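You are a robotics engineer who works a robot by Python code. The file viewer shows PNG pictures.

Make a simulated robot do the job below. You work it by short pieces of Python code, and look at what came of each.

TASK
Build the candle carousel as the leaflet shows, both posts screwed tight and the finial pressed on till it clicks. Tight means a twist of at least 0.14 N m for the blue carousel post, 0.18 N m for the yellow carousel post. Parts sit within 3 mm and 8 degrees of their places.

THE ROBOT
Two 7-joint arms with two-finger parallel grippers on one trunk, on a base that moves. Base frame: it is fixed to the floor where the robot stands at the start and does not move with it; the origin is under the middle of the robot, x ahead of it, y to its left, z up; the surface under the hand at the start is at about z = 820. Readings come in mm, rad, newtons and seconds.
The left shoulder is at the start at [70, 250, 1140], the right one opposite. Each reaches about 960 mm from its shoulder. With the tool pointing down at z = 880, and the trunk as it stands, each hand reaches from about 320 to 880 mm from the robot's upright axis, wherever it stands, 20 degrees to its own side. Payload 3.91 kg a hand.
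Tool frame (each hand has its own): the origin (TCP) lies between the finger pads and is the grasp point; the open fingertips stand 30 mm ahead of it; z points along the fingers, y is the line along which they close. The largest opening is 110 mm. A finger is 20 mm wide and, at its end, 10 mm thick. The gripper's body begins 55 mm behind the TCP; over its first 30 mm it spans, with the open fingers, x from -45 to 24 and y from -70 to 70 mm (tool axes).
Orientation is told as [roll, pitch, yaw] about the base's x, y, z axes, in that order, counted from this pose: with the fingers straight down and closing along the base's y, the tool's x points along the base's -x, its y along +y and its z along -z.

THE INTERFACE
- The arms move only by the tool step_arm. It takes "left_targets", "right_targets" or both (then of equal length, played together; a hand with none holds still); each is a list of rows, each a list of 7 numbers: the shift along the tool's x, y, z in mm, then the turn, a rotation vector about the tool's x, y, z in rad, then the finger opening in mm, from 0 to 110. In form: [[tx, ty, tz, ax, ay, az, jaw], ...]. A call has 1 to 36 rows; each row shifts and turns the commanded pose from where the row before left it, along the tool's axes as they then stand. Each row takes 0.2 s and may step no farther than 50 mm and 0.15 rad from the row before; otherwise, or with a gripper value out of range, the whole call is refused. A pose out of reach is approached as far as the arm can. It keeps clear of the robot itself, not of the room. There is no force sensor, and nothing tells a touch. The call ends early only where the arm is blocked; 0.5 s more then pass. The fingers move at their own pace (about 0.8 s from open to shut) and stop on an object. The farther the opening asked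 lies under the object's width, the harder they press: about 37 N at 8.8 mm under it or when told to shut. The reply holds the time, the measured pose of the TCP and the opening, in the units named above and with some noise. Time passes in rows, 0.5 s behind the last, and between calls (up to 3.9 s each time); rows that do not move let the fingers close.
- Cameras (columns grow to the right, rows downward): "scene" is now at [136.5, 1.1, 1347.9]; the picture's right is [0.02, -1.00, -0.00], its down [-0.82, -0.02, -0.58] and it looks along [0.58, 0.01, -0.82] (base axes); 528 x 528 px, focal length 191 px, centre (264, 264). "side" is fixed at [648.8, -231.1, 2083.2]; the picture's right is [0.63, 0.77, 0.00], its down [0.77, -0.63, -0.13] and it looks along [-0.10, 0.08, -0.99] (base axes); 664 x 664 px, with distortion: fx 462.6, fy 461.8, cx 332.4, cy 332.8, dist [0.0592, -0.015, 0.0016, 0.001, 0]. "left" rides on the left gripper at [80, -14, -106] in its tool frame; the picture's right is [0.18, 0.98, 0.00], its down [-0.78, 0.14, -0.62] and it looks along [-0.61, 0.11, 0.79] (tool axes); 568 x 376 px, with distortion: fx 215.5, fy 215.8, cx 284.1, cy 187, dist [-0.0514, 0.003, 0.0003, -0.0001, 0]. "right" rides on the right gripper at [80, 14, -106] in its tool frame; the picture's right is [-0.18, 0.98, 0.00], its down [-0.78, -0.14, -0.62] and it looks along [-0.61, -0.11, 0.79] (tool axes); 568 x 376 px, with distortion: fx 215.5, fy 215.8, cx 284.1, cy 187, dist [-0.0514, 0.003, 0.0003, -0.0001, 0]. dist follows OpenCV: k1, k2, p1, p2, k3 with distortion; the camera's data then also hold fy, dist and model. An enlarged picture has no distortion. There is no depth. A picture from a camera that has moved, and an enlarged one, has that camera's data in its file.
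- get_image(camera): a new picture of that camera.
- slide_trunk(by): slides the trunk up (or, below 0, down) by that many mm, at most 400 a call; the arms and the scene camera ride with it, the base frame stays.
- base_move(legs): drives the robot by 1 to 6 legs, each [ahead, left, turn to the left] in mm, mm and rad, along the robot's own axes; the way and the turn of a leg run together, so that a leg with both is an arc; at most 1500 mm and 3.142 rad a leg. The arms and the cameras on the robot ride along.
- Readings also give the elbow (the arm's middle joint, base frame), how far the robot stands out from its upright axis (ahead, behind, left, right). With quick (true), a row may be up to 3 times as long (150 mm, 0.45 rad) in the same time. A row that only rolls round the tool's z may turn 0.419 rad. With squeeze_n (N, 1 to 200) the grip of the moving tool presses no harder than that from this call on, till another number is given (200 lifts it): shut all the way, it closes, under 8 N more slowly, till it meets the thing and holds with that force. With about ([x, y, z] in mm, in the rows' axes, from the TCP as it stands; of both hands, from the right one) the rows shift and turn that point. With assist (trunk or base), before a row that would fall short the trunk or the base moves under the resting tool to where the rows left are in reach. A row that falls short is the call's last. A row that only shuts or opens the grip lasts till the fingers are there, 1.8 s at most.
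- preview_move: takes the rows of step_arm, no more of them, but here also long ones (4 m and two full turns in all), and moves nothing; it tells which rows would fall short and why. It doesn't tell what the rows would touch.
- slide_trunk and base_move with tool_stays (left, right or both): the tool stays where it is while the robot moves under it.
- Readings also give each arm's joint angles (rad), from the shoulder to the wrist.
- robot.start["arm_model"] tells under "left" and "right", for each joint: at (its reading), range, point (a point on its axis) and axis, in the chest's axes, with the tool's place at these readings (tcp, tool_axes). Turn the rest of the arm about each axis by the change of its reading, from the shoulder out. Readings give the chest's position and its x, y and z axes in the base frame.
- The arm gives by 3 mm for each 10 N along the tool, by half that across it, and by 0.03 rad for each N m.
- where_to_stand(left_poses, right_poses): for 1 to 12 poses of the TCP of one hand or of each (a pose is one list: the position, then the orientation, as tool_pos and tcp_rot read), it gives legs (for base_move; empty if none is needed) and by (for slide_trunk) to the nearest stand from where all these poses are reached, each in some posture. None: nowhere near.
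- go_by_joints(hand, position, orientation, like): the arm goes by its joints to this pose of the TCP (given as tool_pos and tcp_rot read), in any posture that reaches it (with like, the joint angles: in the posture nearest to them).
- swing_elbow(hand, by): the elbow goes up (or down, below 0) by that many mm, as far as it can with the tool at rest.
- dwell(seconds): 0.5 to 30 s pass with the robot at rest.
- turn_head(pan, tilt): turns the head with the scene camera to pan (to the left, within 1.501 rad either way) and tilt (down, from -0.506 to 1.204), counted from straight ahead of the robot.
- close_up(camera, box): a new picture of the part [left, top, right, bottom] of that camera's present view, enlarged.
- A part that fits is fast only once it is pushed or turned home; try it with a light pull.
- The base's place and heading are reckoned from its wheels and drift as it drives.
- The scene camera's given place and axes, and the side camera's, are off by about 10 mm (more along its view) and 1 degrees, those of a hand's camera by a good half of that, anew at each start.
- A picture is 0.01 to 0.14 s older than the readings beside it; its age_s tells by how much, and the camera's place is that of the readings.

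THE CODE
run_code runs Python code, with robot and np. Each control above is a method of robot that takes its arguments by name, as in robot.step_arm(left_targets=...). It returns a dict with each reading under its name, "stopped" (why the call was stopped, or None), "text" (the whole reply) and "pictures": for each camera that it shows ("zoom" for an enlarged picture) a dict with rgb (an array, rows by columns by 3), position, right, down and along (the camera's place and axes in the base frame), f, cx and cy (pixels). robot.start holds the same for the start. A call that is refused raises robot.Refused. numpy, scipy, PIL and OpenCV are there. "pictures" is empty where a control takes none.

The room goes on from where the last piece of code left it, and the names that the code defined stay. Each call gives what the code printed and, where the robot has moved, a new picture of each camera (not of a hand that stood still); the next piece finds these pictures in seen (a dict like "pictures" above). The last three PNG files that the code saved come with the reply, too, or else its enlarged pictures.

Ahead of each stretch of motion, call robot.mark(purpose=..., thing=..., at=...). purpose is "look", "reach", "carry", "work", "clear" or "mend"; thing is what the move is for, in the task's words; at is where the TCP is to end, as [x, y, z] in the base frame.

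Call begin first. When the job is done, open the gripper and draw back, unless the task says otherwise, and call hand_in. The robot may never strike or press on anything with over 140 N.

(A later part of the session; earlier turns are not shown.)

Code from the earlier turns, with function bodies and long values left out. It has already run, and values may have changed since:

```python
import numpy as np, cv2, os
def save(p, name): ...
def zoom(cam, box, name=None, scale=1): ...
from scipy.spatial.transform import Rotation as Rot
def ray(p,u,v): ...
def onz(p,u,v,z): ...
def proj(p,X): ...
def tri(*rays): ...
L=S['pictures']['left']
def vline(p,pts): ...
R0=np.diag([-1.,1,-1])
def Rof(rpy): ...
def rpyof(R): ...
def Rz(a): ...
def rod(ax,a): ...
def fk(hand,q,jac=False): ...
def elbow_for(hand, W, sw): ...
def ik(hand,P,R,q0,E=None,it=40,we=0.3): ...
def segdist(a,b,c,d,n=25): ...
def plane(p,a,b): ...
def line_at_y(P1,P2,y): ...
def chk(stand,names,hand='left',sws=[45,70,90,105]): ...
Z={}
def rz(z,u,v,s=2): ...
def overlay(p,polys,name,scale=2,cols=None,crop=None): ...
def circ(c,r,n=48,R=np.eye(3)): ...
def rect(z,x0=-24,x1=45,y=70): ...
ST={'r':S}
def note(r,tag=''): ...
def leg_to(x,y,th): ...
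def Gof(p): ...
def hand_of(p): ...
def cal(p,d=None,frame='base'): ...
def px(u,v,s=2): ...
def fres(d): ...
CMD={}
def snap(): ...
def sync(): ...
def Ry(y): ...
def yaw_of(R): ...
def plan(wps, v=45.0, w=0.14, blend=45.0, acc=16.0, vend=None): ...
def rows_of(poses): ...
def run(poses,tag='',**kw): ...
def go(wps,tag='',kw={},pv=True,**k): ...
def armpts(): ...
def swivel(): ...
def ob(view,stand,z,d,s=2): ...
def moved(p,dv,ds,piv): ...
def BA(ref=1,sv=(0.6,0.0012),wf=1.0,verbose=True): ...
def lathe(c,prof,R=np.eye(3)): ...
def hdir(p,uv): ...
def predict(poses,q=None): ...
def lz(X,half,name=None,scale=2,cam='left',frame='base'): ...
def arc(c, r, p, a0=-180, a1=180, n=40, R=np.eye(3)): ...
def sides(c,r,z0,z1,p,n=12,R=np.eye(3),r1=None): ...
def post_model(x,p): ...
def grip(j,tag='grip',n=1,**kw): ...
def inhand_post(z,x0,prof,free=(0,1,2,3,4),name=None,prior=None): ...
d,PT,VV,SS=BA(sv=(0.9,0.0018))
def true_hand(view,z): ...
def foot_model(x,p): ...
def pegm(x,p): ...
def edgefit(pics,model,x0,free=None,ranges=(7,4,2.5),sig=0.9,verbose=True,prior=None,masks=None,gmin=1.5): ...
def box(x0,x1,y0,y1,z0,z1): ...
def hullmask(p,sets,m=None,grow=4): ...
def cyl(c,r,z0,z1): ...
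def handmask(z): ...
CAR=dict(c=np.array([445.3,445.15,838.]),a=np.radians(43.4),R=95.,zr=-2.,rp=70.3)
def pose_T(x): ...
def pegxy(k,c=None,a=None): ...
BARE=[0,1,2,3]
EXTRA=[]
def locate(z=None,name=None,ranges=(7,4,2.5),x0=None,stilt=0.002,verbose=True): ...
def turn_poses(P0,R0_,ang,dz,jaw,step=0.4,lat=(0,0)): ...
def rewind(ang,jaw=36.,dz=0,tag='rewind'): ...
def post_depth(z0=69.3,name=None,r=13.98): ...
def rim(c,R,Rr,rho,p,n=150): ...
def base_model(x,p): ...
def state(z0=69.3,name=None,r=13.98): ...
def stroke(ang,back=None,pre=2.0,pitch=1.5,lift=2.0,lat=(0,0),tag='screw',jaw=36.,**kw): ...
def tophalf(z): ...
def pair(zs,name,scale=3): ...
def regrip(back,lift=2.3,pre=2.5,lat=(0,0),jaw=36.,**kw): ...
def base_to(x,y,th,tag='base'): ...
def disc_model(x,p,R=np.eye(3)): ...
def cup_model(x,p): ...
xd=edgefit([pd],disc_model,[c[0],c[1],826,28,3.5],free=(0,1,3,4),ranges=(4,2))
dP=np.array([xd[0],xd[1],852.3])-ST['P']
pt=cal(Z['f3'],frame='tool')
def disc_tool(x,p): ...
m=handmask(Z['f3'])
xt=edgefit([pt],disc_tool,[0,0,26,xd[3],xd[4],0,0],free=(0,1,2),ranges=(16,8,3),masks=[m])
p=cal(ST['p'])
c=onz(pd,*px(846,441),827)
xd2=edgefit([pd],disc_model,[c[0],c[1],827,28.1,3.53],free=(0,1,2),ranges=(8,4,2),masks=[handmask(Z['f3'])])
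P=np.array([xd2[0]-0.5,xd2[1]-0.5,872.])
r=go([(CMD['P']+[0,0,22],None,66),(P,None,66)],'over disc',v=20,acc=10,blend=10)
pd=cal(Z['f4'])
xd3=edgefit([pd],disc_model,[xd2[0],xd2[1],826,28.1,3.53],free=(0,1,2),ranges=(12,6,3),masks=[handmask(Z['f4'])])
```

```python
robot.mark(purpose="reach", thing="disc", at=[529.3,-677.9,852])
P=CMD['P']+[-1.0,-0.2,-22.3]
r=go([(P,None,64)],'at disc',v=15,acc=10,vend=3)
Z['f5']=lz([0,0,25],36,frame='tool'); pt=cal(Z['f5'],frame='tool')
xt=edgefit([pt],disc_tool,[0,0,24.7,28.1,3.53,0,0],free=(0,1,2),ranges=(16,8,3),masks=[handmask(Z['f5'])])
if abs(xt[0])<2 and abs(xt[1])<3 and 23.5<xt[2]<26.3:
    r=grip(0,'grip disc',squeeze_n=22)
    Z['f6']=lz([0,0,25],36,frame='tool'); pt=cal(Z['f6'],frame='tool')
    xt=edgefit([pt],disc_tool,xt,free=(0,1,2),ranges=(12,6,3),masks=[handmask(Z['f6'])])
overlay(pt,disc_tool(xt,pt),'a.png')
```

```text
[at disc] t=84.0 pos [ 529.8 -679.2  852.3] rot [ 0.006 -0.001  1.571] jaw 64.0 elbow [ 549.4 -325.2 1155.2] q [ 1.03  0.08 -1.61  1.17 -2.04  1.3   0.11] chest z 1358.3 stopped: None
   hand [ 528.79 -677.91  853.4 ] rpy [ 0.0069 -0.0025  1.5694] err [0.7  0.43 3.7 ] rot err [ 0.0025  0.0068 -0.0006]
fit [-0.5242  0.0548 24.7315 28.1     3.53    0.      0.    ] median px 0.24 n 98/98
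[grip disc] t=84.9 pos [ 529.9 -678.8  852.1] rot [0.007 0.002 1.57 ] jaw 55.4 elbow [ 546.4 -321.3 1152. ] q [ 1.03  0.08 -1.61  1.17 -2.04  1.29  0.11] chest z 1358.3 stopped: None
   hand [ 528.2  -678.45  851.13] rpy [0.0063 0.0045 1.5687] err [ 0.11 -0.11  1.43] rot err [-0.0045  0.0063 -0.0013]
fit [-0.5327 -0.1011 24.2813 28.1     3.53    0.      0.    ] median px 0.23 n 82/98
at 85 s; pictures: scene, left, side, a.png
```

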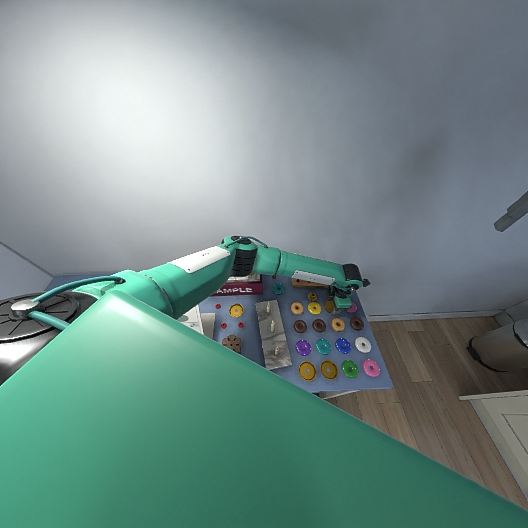

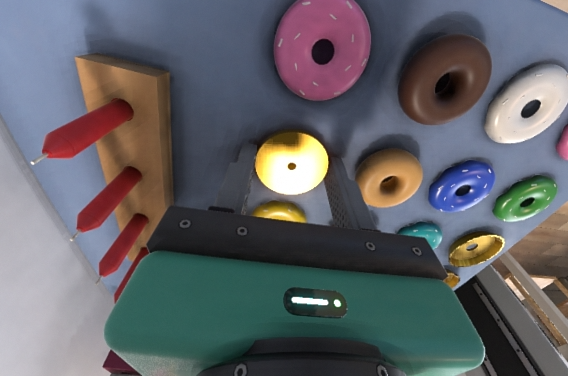

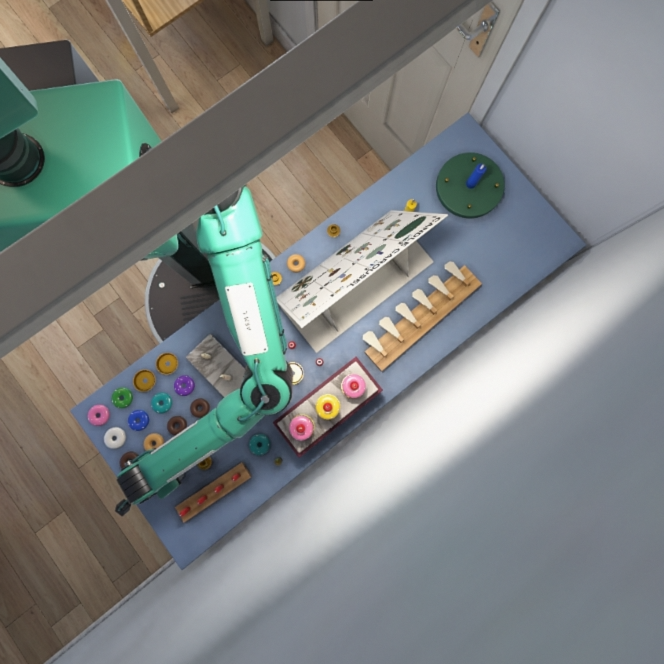

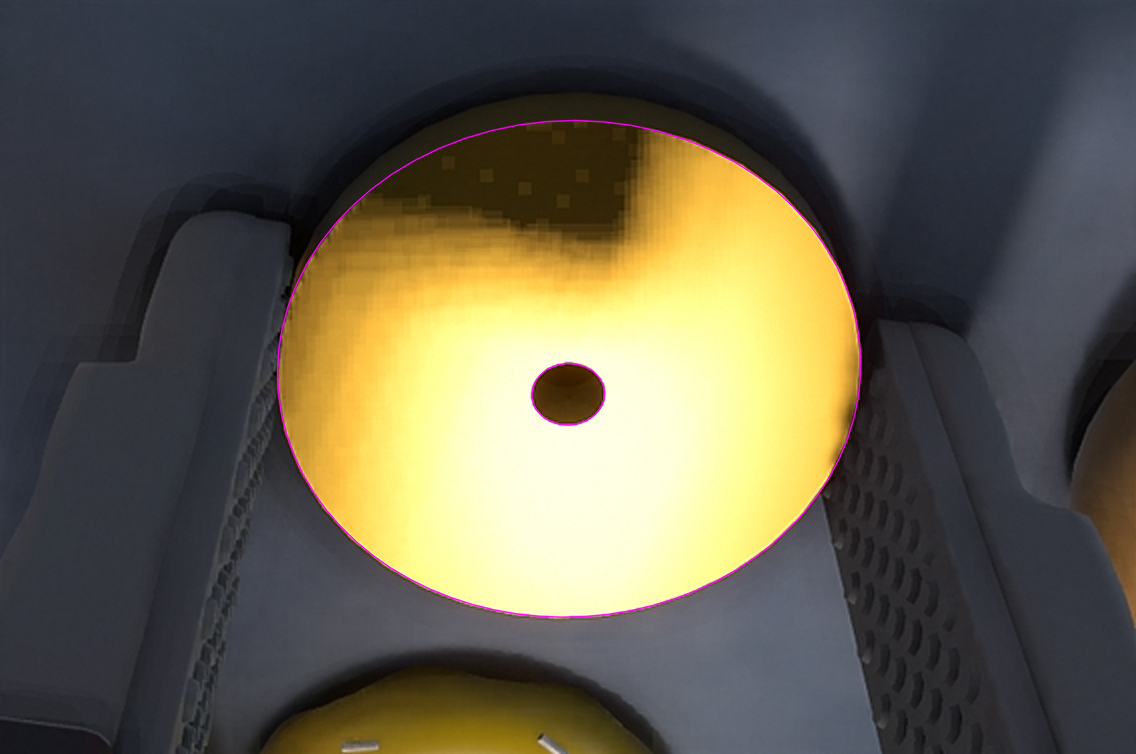

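```python
Z['f6_cand']=zoom('left',[15,45,185,290],'a.png',2)
HELD=[cyl([0,0],28,24,31)]
robot.mark(purpose="carry", thing="disc", at=[445,445,958])
wps=[(CMD['P']+[0,0,130],None,None),([590,-560,1185],1.66,None)]
r=go(wps,'lift disc')
r=base_to(80,-165,np.radians(6))
wps=[([520,330,1185],2.6,None),([446,445,1110],2.8,None),([446,445,1045],2.8,None)]
predict(plan(wps))
r=go(wps,'hover post')
print(swivel())
Z['d1']=lz([445,445,870],115,'b.png')
```

```text
[lift disc] t=87.6 pos [ 592.1 -560.9 1185.4] rot [0.005 0.003 1.664] jaw 55.4 elbow [ 642.5 -196.2 1312.5] q [ 1.43  0.48 -1.34  1.76 -1.66  1.75  0.29] chest z 1356.8 stopped: None
   hand [ 590.79 -559.93 1184.43] rpy [0.0039 0.0015 1.6632] err [ 0.79  0.07 -0.57] rot err [-0.0019  0.0037  0.0032]
[base] t=90.3 pos [ 639.5  -31.  1186.2] rot [ 0.004 -0.001  2.268] jaw 55.4 elbow [ 473.   298.9 1313.4] q [ 1.43  0.48 -1.34  1.76 -1.66  1.75  0.29] chest z 1356.9 stopped: None
   robot [81.6, -159.3, 0.09]
   cmd carried [ 638.24  -33.83 1185.  ] 2.2650 measured [ 638.89  -30.87 1186.08] [ 0.0038 -0.0015  2.2661]
predict: end q [ 1.1   1.6  -1.44  1.88 -1.66  1.24 -0.14] err 0.0 elbow [  99.61  496.14 1356.42] leaflet clearance end 269 min 228 q7 range -0.15 0.29
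[hover post] t=94.6 pos [ 445.9  442.3 1044. ] rot [ 0.006 -0.007  2.8  ] jaw 55.4 elbow [  96.   494.1 1357.4] q [ 1.02  1.6  -1.36  1.89 -1.66  1.24 -0.13] chest z 1357.3 stopped: None
   hand [ 444.9   442.99 1043.15] rpy [ 0.0043 -0.0049  2.7996] err [-1.1  -2.01 -1.85] rot err [-0.0024  0.006  -0.0004]
(np.float64(76.69194870802518), np.float64(267.37583705164434))
at 95 s; pictures: scene, right, left, side, a.png, b.png
```

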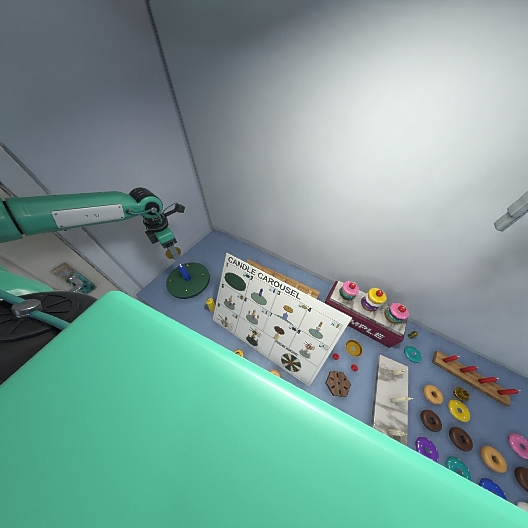

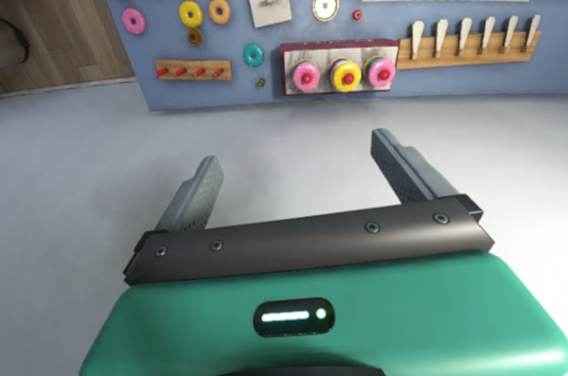

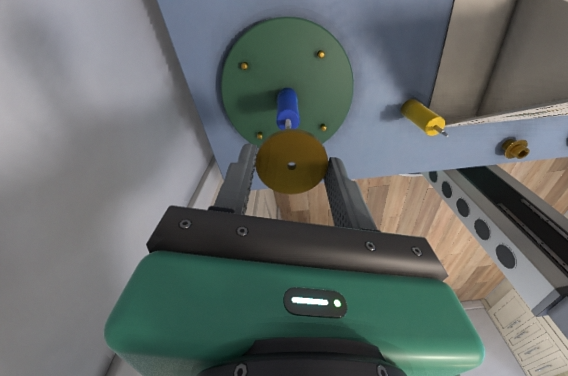

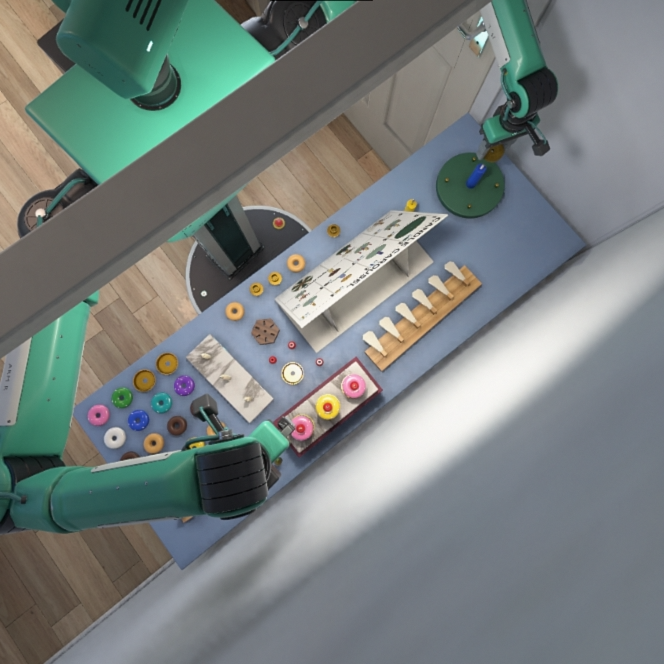

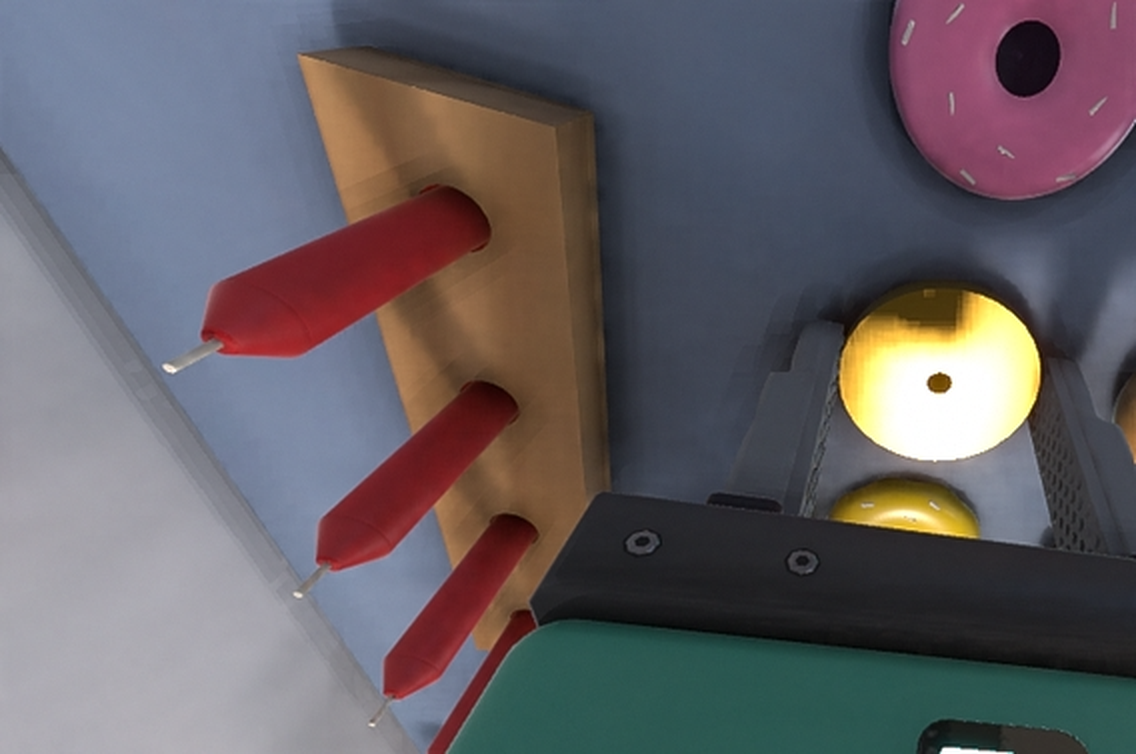

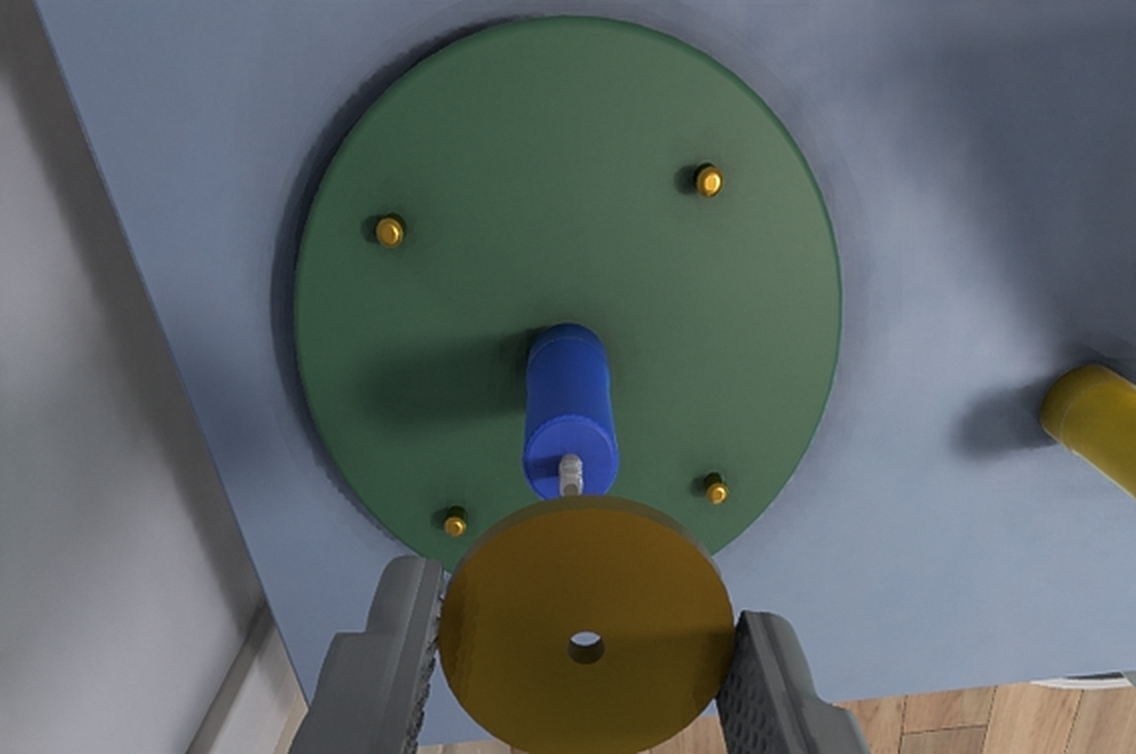

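```python
STACK=[]  # (r, height above base top, a0, a1) circles on the centre axis used as marks
def base_model(x,p):
    R,c=pose_T(x); out=[rim(c,R,x[6],x[7],p)]
    for k in BARE:
        q=c+R@np.array([CAR['rp']*np.cos(k*np.pi/2),CAR['rp']*np.sin(k*np.pi/2),0])
        out+=[circ(q+R@[0,0,10.0],3.95,24,R),arc(q,3.95,p,-60,60,8,R)]
    for r_,h_,a0,a1 in STACK: out.append(arc(c+R@[0,0,h_],r_,p,a0,a1,30,R))
    return out
def green_guess(z):
    # coarse shift of the model from the green outline
    p=cal(z); im=z['rgb'].astype(float); g=(im[...,1]>im[...,0]*1.12+2)&(im[...,1]>im[...,2]*1.04); m=hullmask(p,EXTRA,handmask(z),grow=6)==0
    ys,xs=np.mgrid[0:g.shape[0]:3,0:g.shape[1]:3]; gs=g[ys,xs][m[ys,xs]]; u=xs[m[ys,xs]]; v=ys[m[ys,xs]]
    d=p['along']+((u-p['cx'])/p['f'])[:,None]*p['right']+((v-p['cy'])/p['f'])[:,None]*p['down']; X=p['position']+d*((836-p['position'][2])/d[:,2])[:,None]
    best=max(((((np.hypot(X[:,0]-CAR['c'][0]-dx,X[:,1]-CAR['c'][1]-dy)<94.5)==gs).sum(),dx,dy) for dx in np.arange(-24,25,1.5) for dy in np.arange(-24,25,1.5)))
    return np.array([best[1],best[2],0])
def relocate(name=None,z=None):
    z=lz(CAR['c'],118) if z is None else z; old=CAR['c'].copy(); dg=green_guess(z); CAR['c']=CAR['c']+dg; shift_extra(dg)
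    locate(z,ranges=(6,4,2.5),verbose=False); x=ST['xbase']
    # put the model so that the true hand coincides with the command, in x, y and yaw
    dyaw=Rot.from_matrix(CMD['R']@ST['Rt'].T).as_rotvec()[2]; c1=CMD['P']+Rz(dyaw)@(CAR['c']-ST['Th']); c1[2]=838; shift_extra(c1-CAR['c'])
    CAR['c']=c1; CAR['a']+=dyaw
    print('carousel now',CAR['c'],'moved',CAR['c']-old,'angle %.2f'%np.degrees(CAR['a']))
    return locate(z,name=name,ranges=(8,4,2.5))
def shift_extra(d):
    for i in range(len(EXTRA)): EXTRA[i]=EXTRA[i]+d
EXTRA[:]=[cyl(CAR['c'],14,838,947)]
Th,Rt=relocate('a.png')
zt=lz([0,0,25],36,frame='tool'); pt=cal(zt,frame='tool')
xt=edgefit([pt],disc_tool,xt,free=(0,1,2,5,6),ranges=(6,3),masks=[hullmask(pt,[box(-10,10,27.5,40,-60,30),box(-10,10,-40,-27.5,-60,30)])],gmin=1.0)
overlay(pt,disc_tool(xt,pt),'b.png')
zp=lz(np.r_[CAR['c'][:2],930],20); pp=cal(zp); R,c=pose_T(ST['xbase'])
def top_model(x,p): 
    c=np.array(x[:3]); return [arc(c,13.03,p,-110,110,50,R)]
xq=edgefit([pp],top_model,c+R@[0,0,89],free=(0,1),ranges=(5,2.5),masks=[handmask(zp)]); print('post top vs axis',xq-(c+R@[0,0,89]))
overlay(pp,top_model(xq,pp),'c.png')
print('hole',Th+Rt@xt[:3],'axis',CAR['c'])
```

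```text
carousel now [446.86 447.29 838.  ] moved [1.56 2.14 0.  ] angle 43.24
fit [445.6811 445.3673 837.9974   0.0005   0.0004   0.7544  95.07     2.6   ] median px 0.25 n 240/282
  true hand [ 445.99  445.   1043.15] rpy [ 0.0046 -0.0043  2.7999]  minus cmd [-0.01  0.   -1.85] tilt [-0.0028  0.0056 -0.0001]
fit [-0.7819 -0.0104 24.8491 28.1     3.53    0.0058 -0.0064] median px 0.18 n 81/98
fit [445.0446 445.014  926.9973] median px 0.61 n 49/50
post top vs axis [-0.67 -0.31  0.  ]
hole [ 445.12  445.2  1018.31] axis [446.86 447.29 838.  ]
at 95 s; pictures: a.png, b.png, c.png
```

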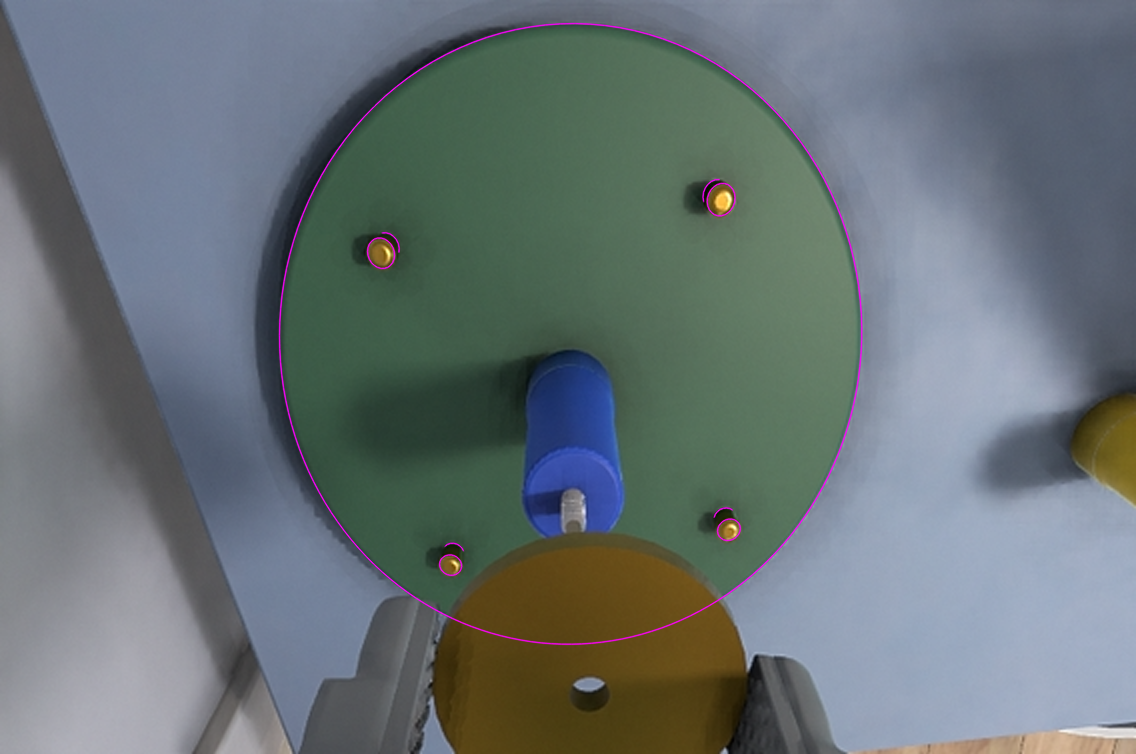

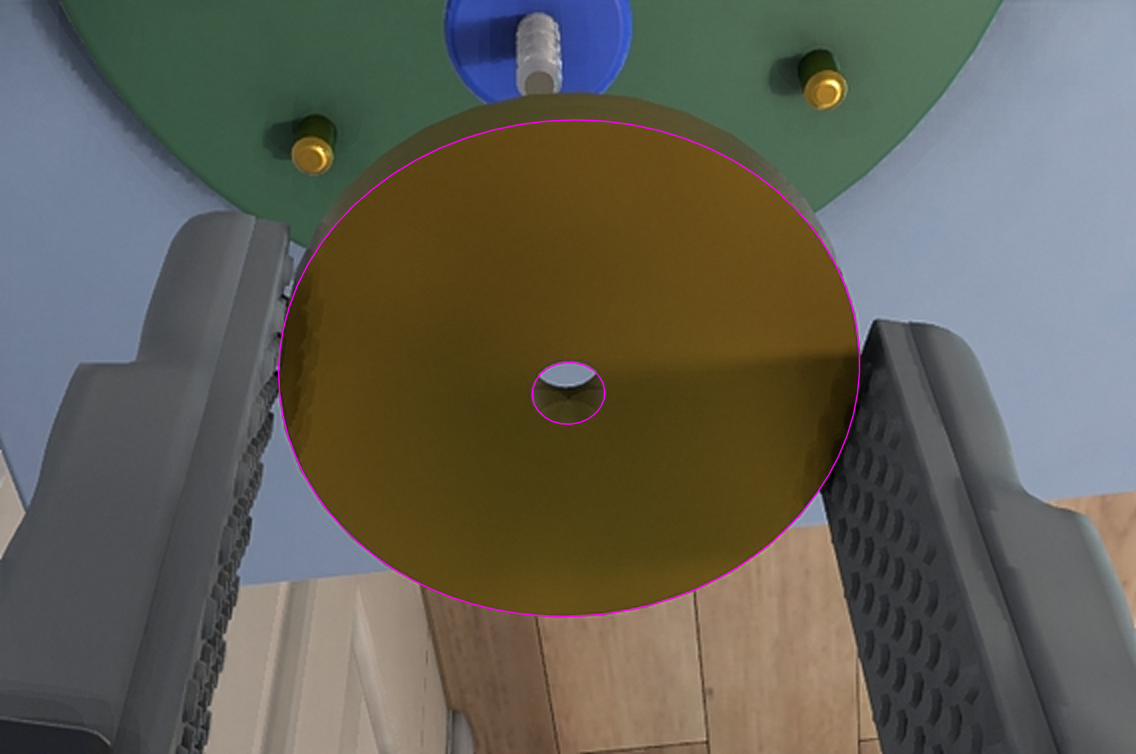

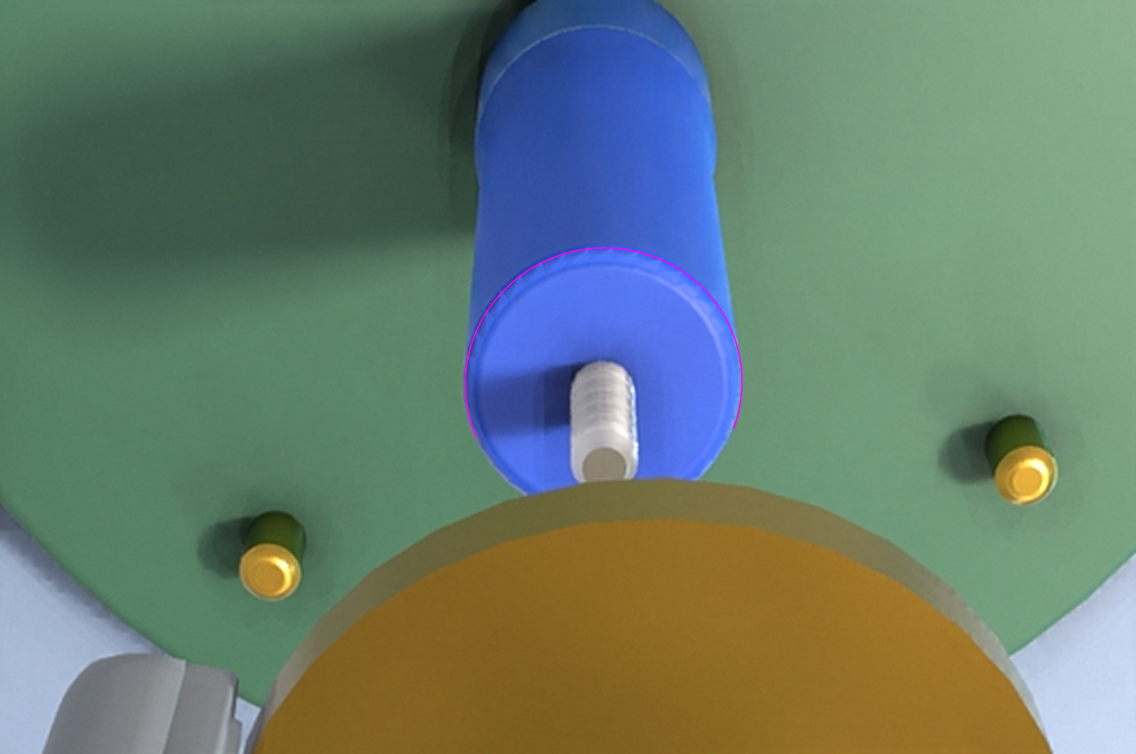

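```python
for h in (107,108.5,110): print(h,onz(pp,*px(604,466),c[2]+h)-(c+R@[0,0,h]))
AXOFF=np.array([-0.35,-0.2,0])
hole=np.array([-0.7,-0.05,24.6])
def aim(feat,target,dz=0):
    # command that puts the tool point feat on target, given the last true hand pose
    return CMD['P']+(np.array(target)-(ST['Th']+ST['Rt']@feat))+[0,0,dz]
tip=CAR['c']+AXOFF+[0,0,108.7]
P=aim(hole+[0,0,6],tip,4); print(P)
r=go([(np.r_[P[:2],P[2]+25],None,None),(P,None,None)],'over stud',v=25,acc=10,vend=3)
Th,Rt=locate(name='a.png'); print('hole bottom minus tip',Th+Rt@(hole+[0,0,6])-tip)
```

```text
107 [-0.85 -0.18  0.  ]
108.5 [-0.22 -0.26  0.  ]
110 [ 0.41 -0.35  0.  ]
[447.33 446.89 983.14]
[over stud] t=96.3 pos [445.7 447.2 983.4] rot [ 0.003 -0.001  2.801] jaw 55.4 elbow [ 117.5  496.6 1343.8] q [ 0.93  1.54 -1.41  1.82 -1.72  1.11 -0.12] chest z 1357.3 stopped: None
   hand [445.21 445.85 983.29] rpy [ 0.002  -0.0008  2.7986] err [-2.12 -1.04  0.15] rot err [-0.0016  0.0014 -0.0014]
fit [444.7248 444.7732 839.2811  -0.0007   0.0003   0.753   95.07     2.6   ] median px 0.22 n 197/282
  true hand [447.29 448.27 982.01] rpy [ 0.0013 -0.0007  2.8004]  minus cmd [-0.04  1.38 -1.13] tilt [-0.001   0.001   0.0004]
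hole bottom minus tip [0.11 1.43 4.71]
at 96 s; pictures: scene, left, side, a.png
```

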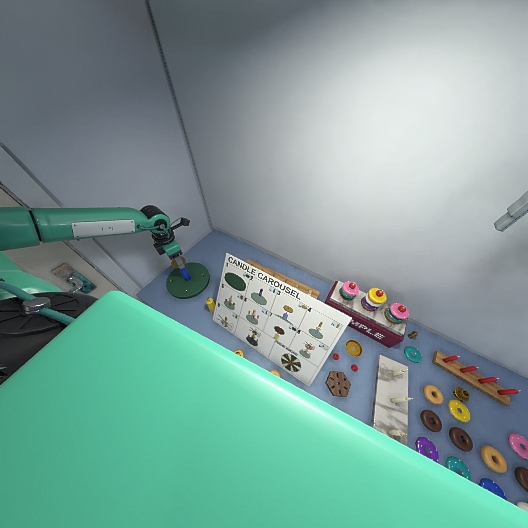

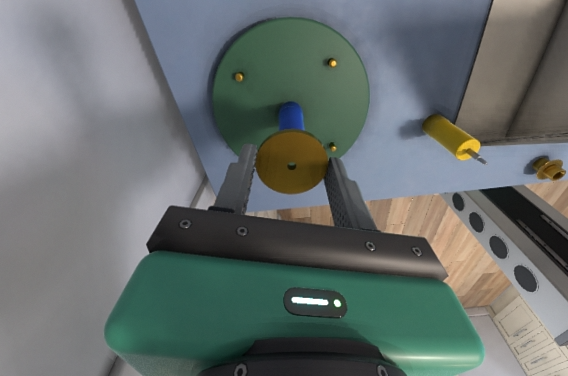

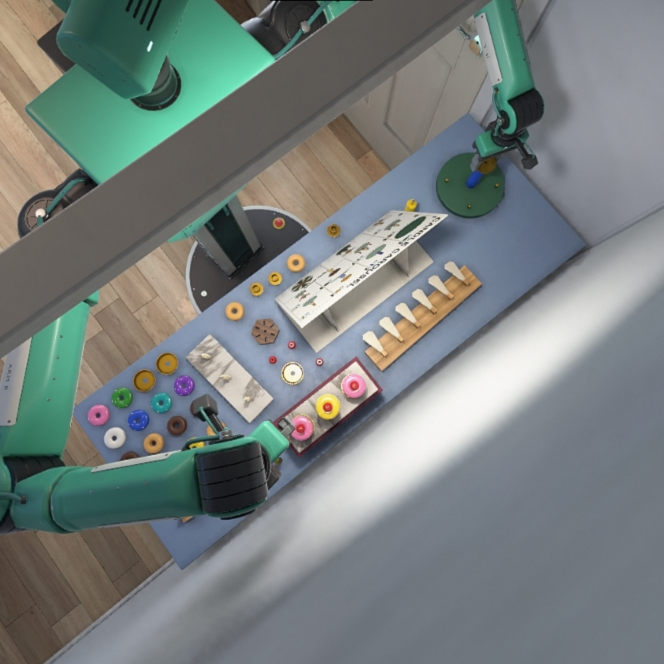

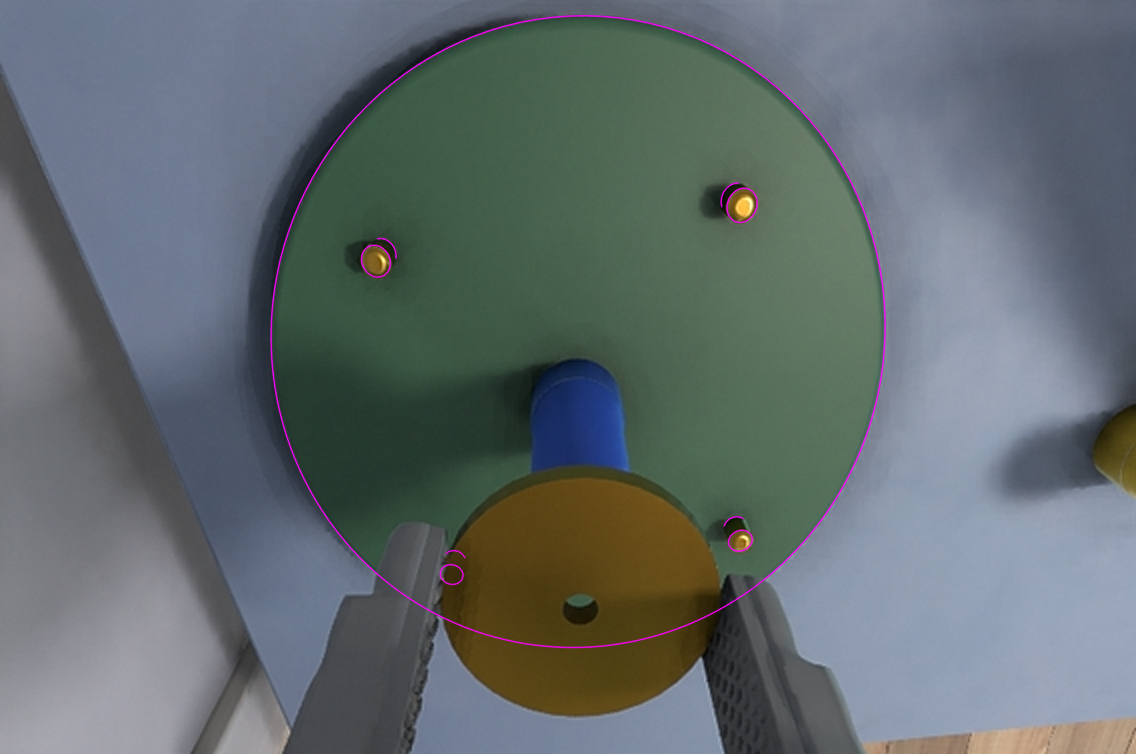

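```python
P=CMD['P']+[-0.1,-1.25,0]; R=CMD['R']
poses=[(P+[0,0,-dz],R,0.) for dz in (1.0,3.0,5.5,9,14,19,22,23.6)]
r=run(poses,'disc on')
Th,Rt=locate(); print('hole bottom',Th+Rt@(hole+[0,0,6]))
zt=lz([0,0,22],36,frame='tool'); pt=cal(zt,frame='tool')
xt2=edgefit([pt],disc_tool,xt,free=(0,1,2,5,6),ranges=(6,3),masks=[hullmask(pt,[box(-10,10,27.5,40,-60,30),box(-10,10,-40,-27.5,-60,30),cyl([0,0],3,10,25)])],gmin=1.0)
overlay(pt,disc_tool(xt2,pt),'a.png')
```

```text
[disc on] t=98.0 pos [445.8 445.1 962.2] rot [ 0.003 -0.001  2.803] jaw 55.4 elbow [ 123.7  498.7 1334.5] q [ 0.9   1.52 -1.43  1.8  -1.74  1.07 -0.12] chest z 1357.3 stopped: None
   hand [445.39 446.6  963.08] rpy [ 0.0022 -0.0006  2.8001] err [-1.83  0.96  3.54] rot err [-0.0019  0.0013  0.0001]
fit [444.6095 446.5888 840.4447  -0.0008  -0.0002   0.7546  95.07     2.6   ] median px 0.18 n 178/282
  true hand [447.67 447.2  960.63] rpy [ 0.0015 -0.0011  2.8003]  minus cmd [0.44 1.56 1.09] tilt [-0.001   0.0015  0.0003]
hole bottom [446.98 447.45 930.03]
fit [-0.6479 -0.0229 24.6462 28.1     3.53    0.0068 -0.0016] median px 0.05 n 56/98
at 98 s; pictures: scene, left, side, a.png
```

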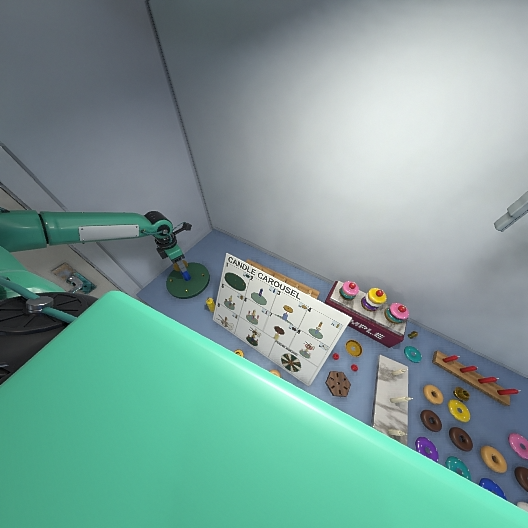

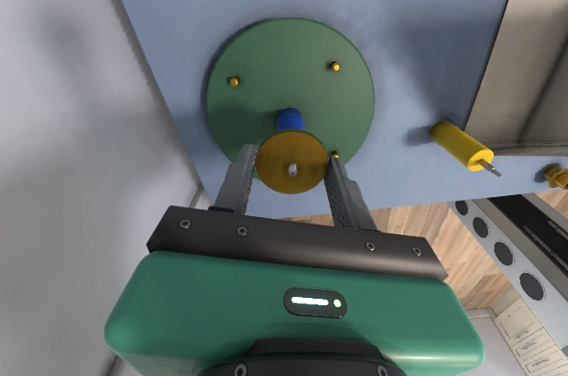

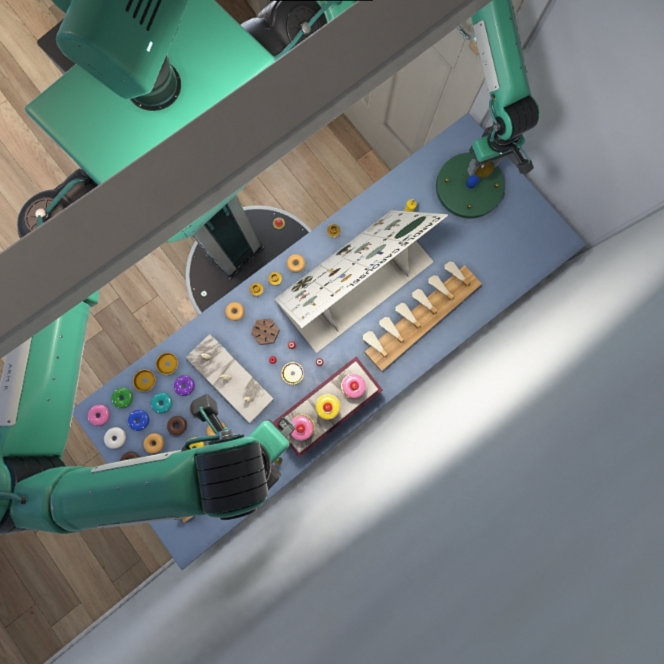

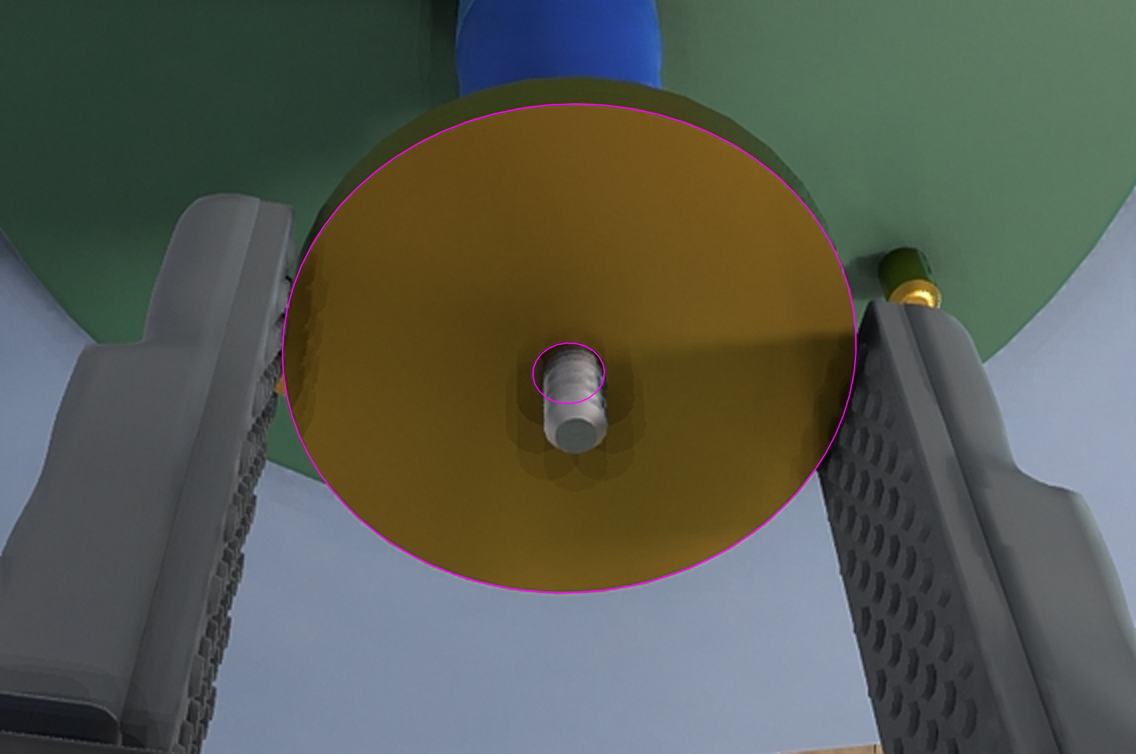

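```python
robot.mark(purpose="clear", thing="disc", at=[440,430,1030])
P=CMD['P'].copy()
r=run([(P,CMD['R'],66.)]+plan([(P+[0,0,45],None,66),(P+[-8,-25,75],None,60)],v=35,acc=14) if CMD.update(jaw=66.) is None else None,'release disc',squeeze_n=200)
HELD=[]; EXTRA[:]=[cyl(CAR['c'],14,838,947),cyl(CAR['c'],28,928,936)]
Th,Rt=locate()
R,c=pose_T(ST['xbase']); zt=lz(c+[0,0,97],36); pp=cal(zt)
xq=edgefit([pp],disc_model,[c[0],c[1],c[2]+97,28.1,3.53],free=(0,1,2),ranges=(8,4,2),masks=[hullmask(pp,[cyl(c,3,c[2]+97,c[2]+109)],handmask(zt))]); print('disc top over base',xq[:3]-c)
overlay(pp,disc_model(xq,pp),'a.png')
Z['y1']=lz([400,240,900],100,'b.png'); Z['y1_Th']=(Th,Rt,R,c)
```

```text
[release disc] t=100.2 pos [ 438.5  420.1 1036.2] rot [ 0.003 -0.001  2.803] jaw 60.2 elbow [  97.4  497.4 1356.9] q [ 0.96  1.61 -1.34  1.96 -1.7   1.22 -0.06] chest z 1357.3 stopped: None
   hand [ 438.12  421.2  1036.97] rpy [ 0.0005 -0.0008  2.8011] err [-1.11  0.56  2.43] rot err [-0.0002  0.0009  0.0011]
fit [445.378  446.1744 840.2363   0.0008   0.0004   0.755   95.07     2.6   ] median px 0.22 n 241/282
  true hand [ 439.51  422.48 1034.75] rpy [ 0.0011 -0.0001  2.8009]  minus cmd [0.28 1.84 0.21] tilt [-0.001   0.0005  0.0009]
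fit [445.4268 446.3832 938.0961  28.1      3.53  ] median px 0.20 n 69/98
disc top over base [ 0.05  0.21 97.86]
at 100 s; pictures: scene, left, side, a.png, b.png
```

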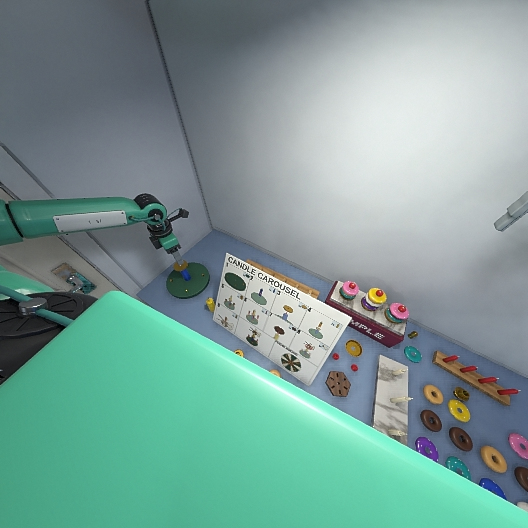

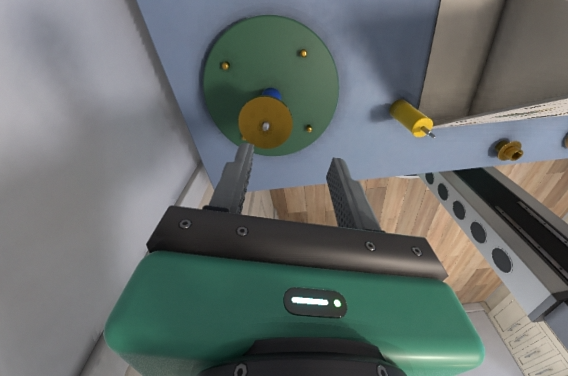

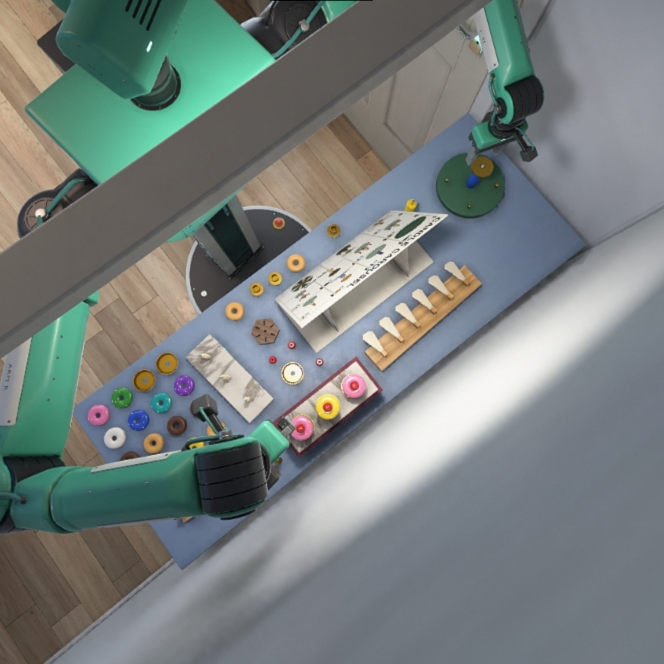

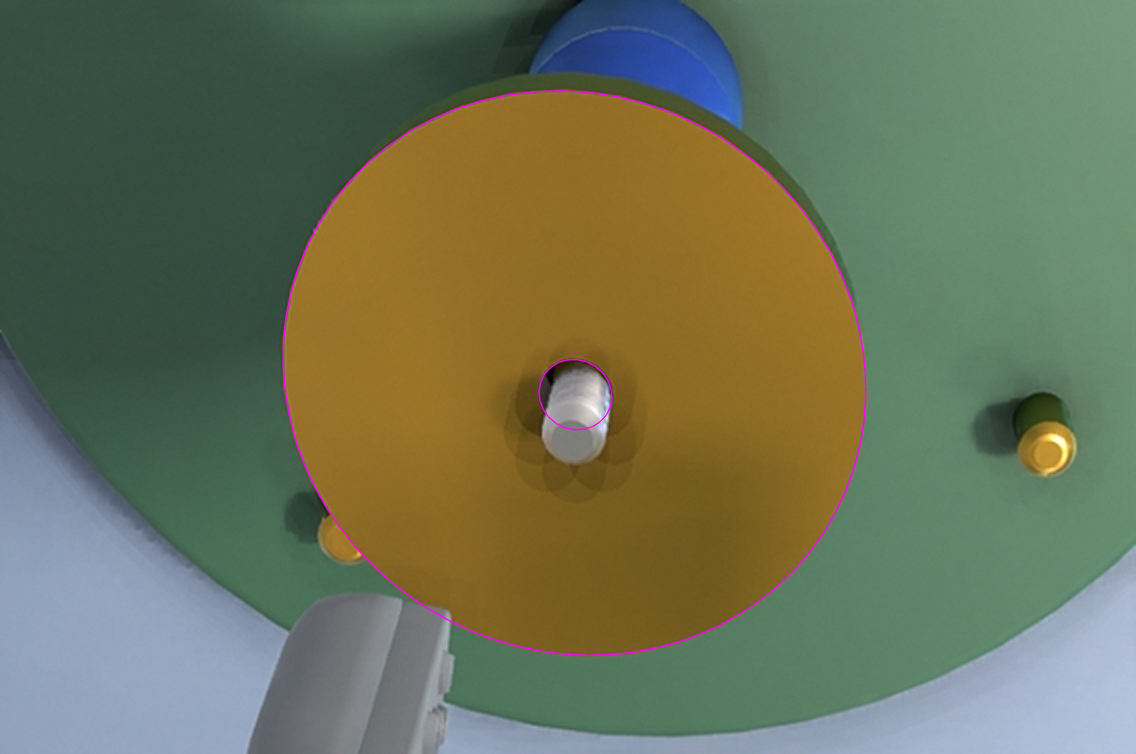

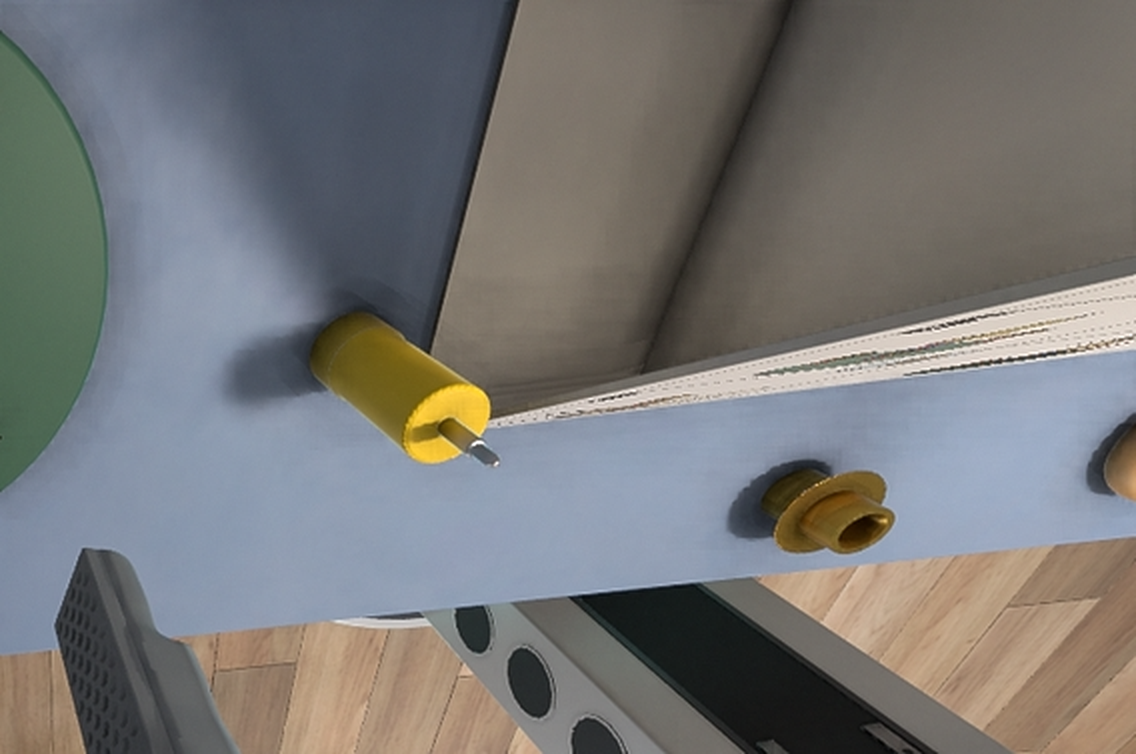

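```python
def to_now(p,c_then,a_then):
    # picture from an earlier stand -> present frame, through the carousel's pose
    q=dict(p); Rm=Rz(CAR['a']-a_then); q['position']=np.r_[CAR['c'][:2],0]+Rm@(p['position']-np.r_[c_then[:2],0])
    for k in('right','down','along'): q[k]=Rm@p[k]
    return q
def fixed(z,x=None):
    # picture with the pose that locate() found
    x=ST['xbase'] if x is None else x; R,c=pose_T(x); Rm=Rz(CAR['a'])@R.T; p=cal(z); q=dict(p); q['position']=CAR['c']+Rm@(p['position']-c)
    for k in('right','down','along'): q[k]=Rm@p[k]
    return q
piv=np.array([450,300,0.]); c1=np.array([445.3,445.15,838]); a1=np.radians(43.4)
def old(z,view,stand=1): return to_now(moved(cal(z),VV[view],SS[0] if stand==0 else np.zeros(3),piv),c1,a1)
q0=old(Z['l_yel'],'v0',0); q0f=old(L,'v0',0); q1=old(Z['v1_base'],'v1'); q5=old(Z['v5_yel'],'v5'); qn=fixed(Z['y1'])
print('TL',tri(ray(q0f,357,179),ray(q1,*px(241,619))))
print('BL',onz(q0,*px(306,38),824))
Pa=plane(q0,px(306,38),px(335,754)); Pb=plane(qn,px(490,428),px(1136,275)); Pc=plane(q1,px(178,0),px(241,619))
for zz in (825,900,1000,1090):
    print(zz,np.linalg.solve([Pa[0],Pb[0],[0,0,1]],[Pa[1],Pb[1],zz]),np.linalg.solve([Pc[0],Pb[0],[0,0,1]],[Pc[1],Pb[1],zz]))
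print('plate edge',onz(qn,*px(518,0),823),onz(qn,*px(430,358),823))
Yt,e=tri(ray(q5,*px(1011,237)),ray(q0,*px(632,460)),ray(q1,*px(313,148.5)),ray(qn,*px(496,463))); print('ytip',Yt,e)
def ypost(x,p):
    cx,cy,z0,rf,rb,h,r1,h1=x; c=np.array([cx,cy,z0])
    return [arc(c,rf,p,-70,70),arc(c+[0,0,h-1.2],rb,p,-110,110),*sides(c,rb,30,h-8,p),arc(c+[0,0,h],r1,p,-80,80,12),*sides(c,r1,h+3,h1-2,p,8),arc(c+[0,0,h1-.5],r1,p,-70,70,12)]
xy_=edgefit([q5],ypost,[Yt[0],Yt[1],820,14,13,72,3.5,88],free=(3,4,5,6,7,2),ranges=(10,5,2.5))
overlay(q5,ypost(xy_,q5),'a.png')
print('cup1',onz(qn,*px(864,528),852.7))
```

```text
TL (array([ 505.33,  217.44, 1088.93]), [2.3719437664480187, 2.3719437664480614])
BL [357.06 227.73 824.  ]
825 [354.13 226.14 825.  ] [354.12 226.2  825.  ]
900 [398.9  225.55 900.  ] [398.87 225.85 900.  ]
1000 [ 458.6   224.77 1000.  ] [ 458.54  225.38 1000.  ]
1090 [ 512.34  224.06 1090.  ] [ 512.24  224.95 1090.  ]
plate edge [498.37 225.98 823.  ] [389.26 228.38 823.  ]
ytip [395.33 257.21 920.65] [0.3807925775231747, 0.14021590299391018, 0.13223958494340016, 0.4010418435384952]
code26:42: RuntimeWarning: invalid value encountered in arccos
  c=np.array(c,float); v=R.T@(p['position']-c); a=np.arctan2(v[1],v[0]); b=np.arccos(min(1,r/np.hypot(v[0],v[1]))); rr=np.linspace(r,r if r1 is None else r1,n)
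fit [395.3327 257.2104 817.5449  13.9106  13.005   75.6656   3.0059  88.7608] median px 0.24 n 143/144
cup1 [303.95  61.19 852.7 ]
at 100 s; pictures: a.png
```

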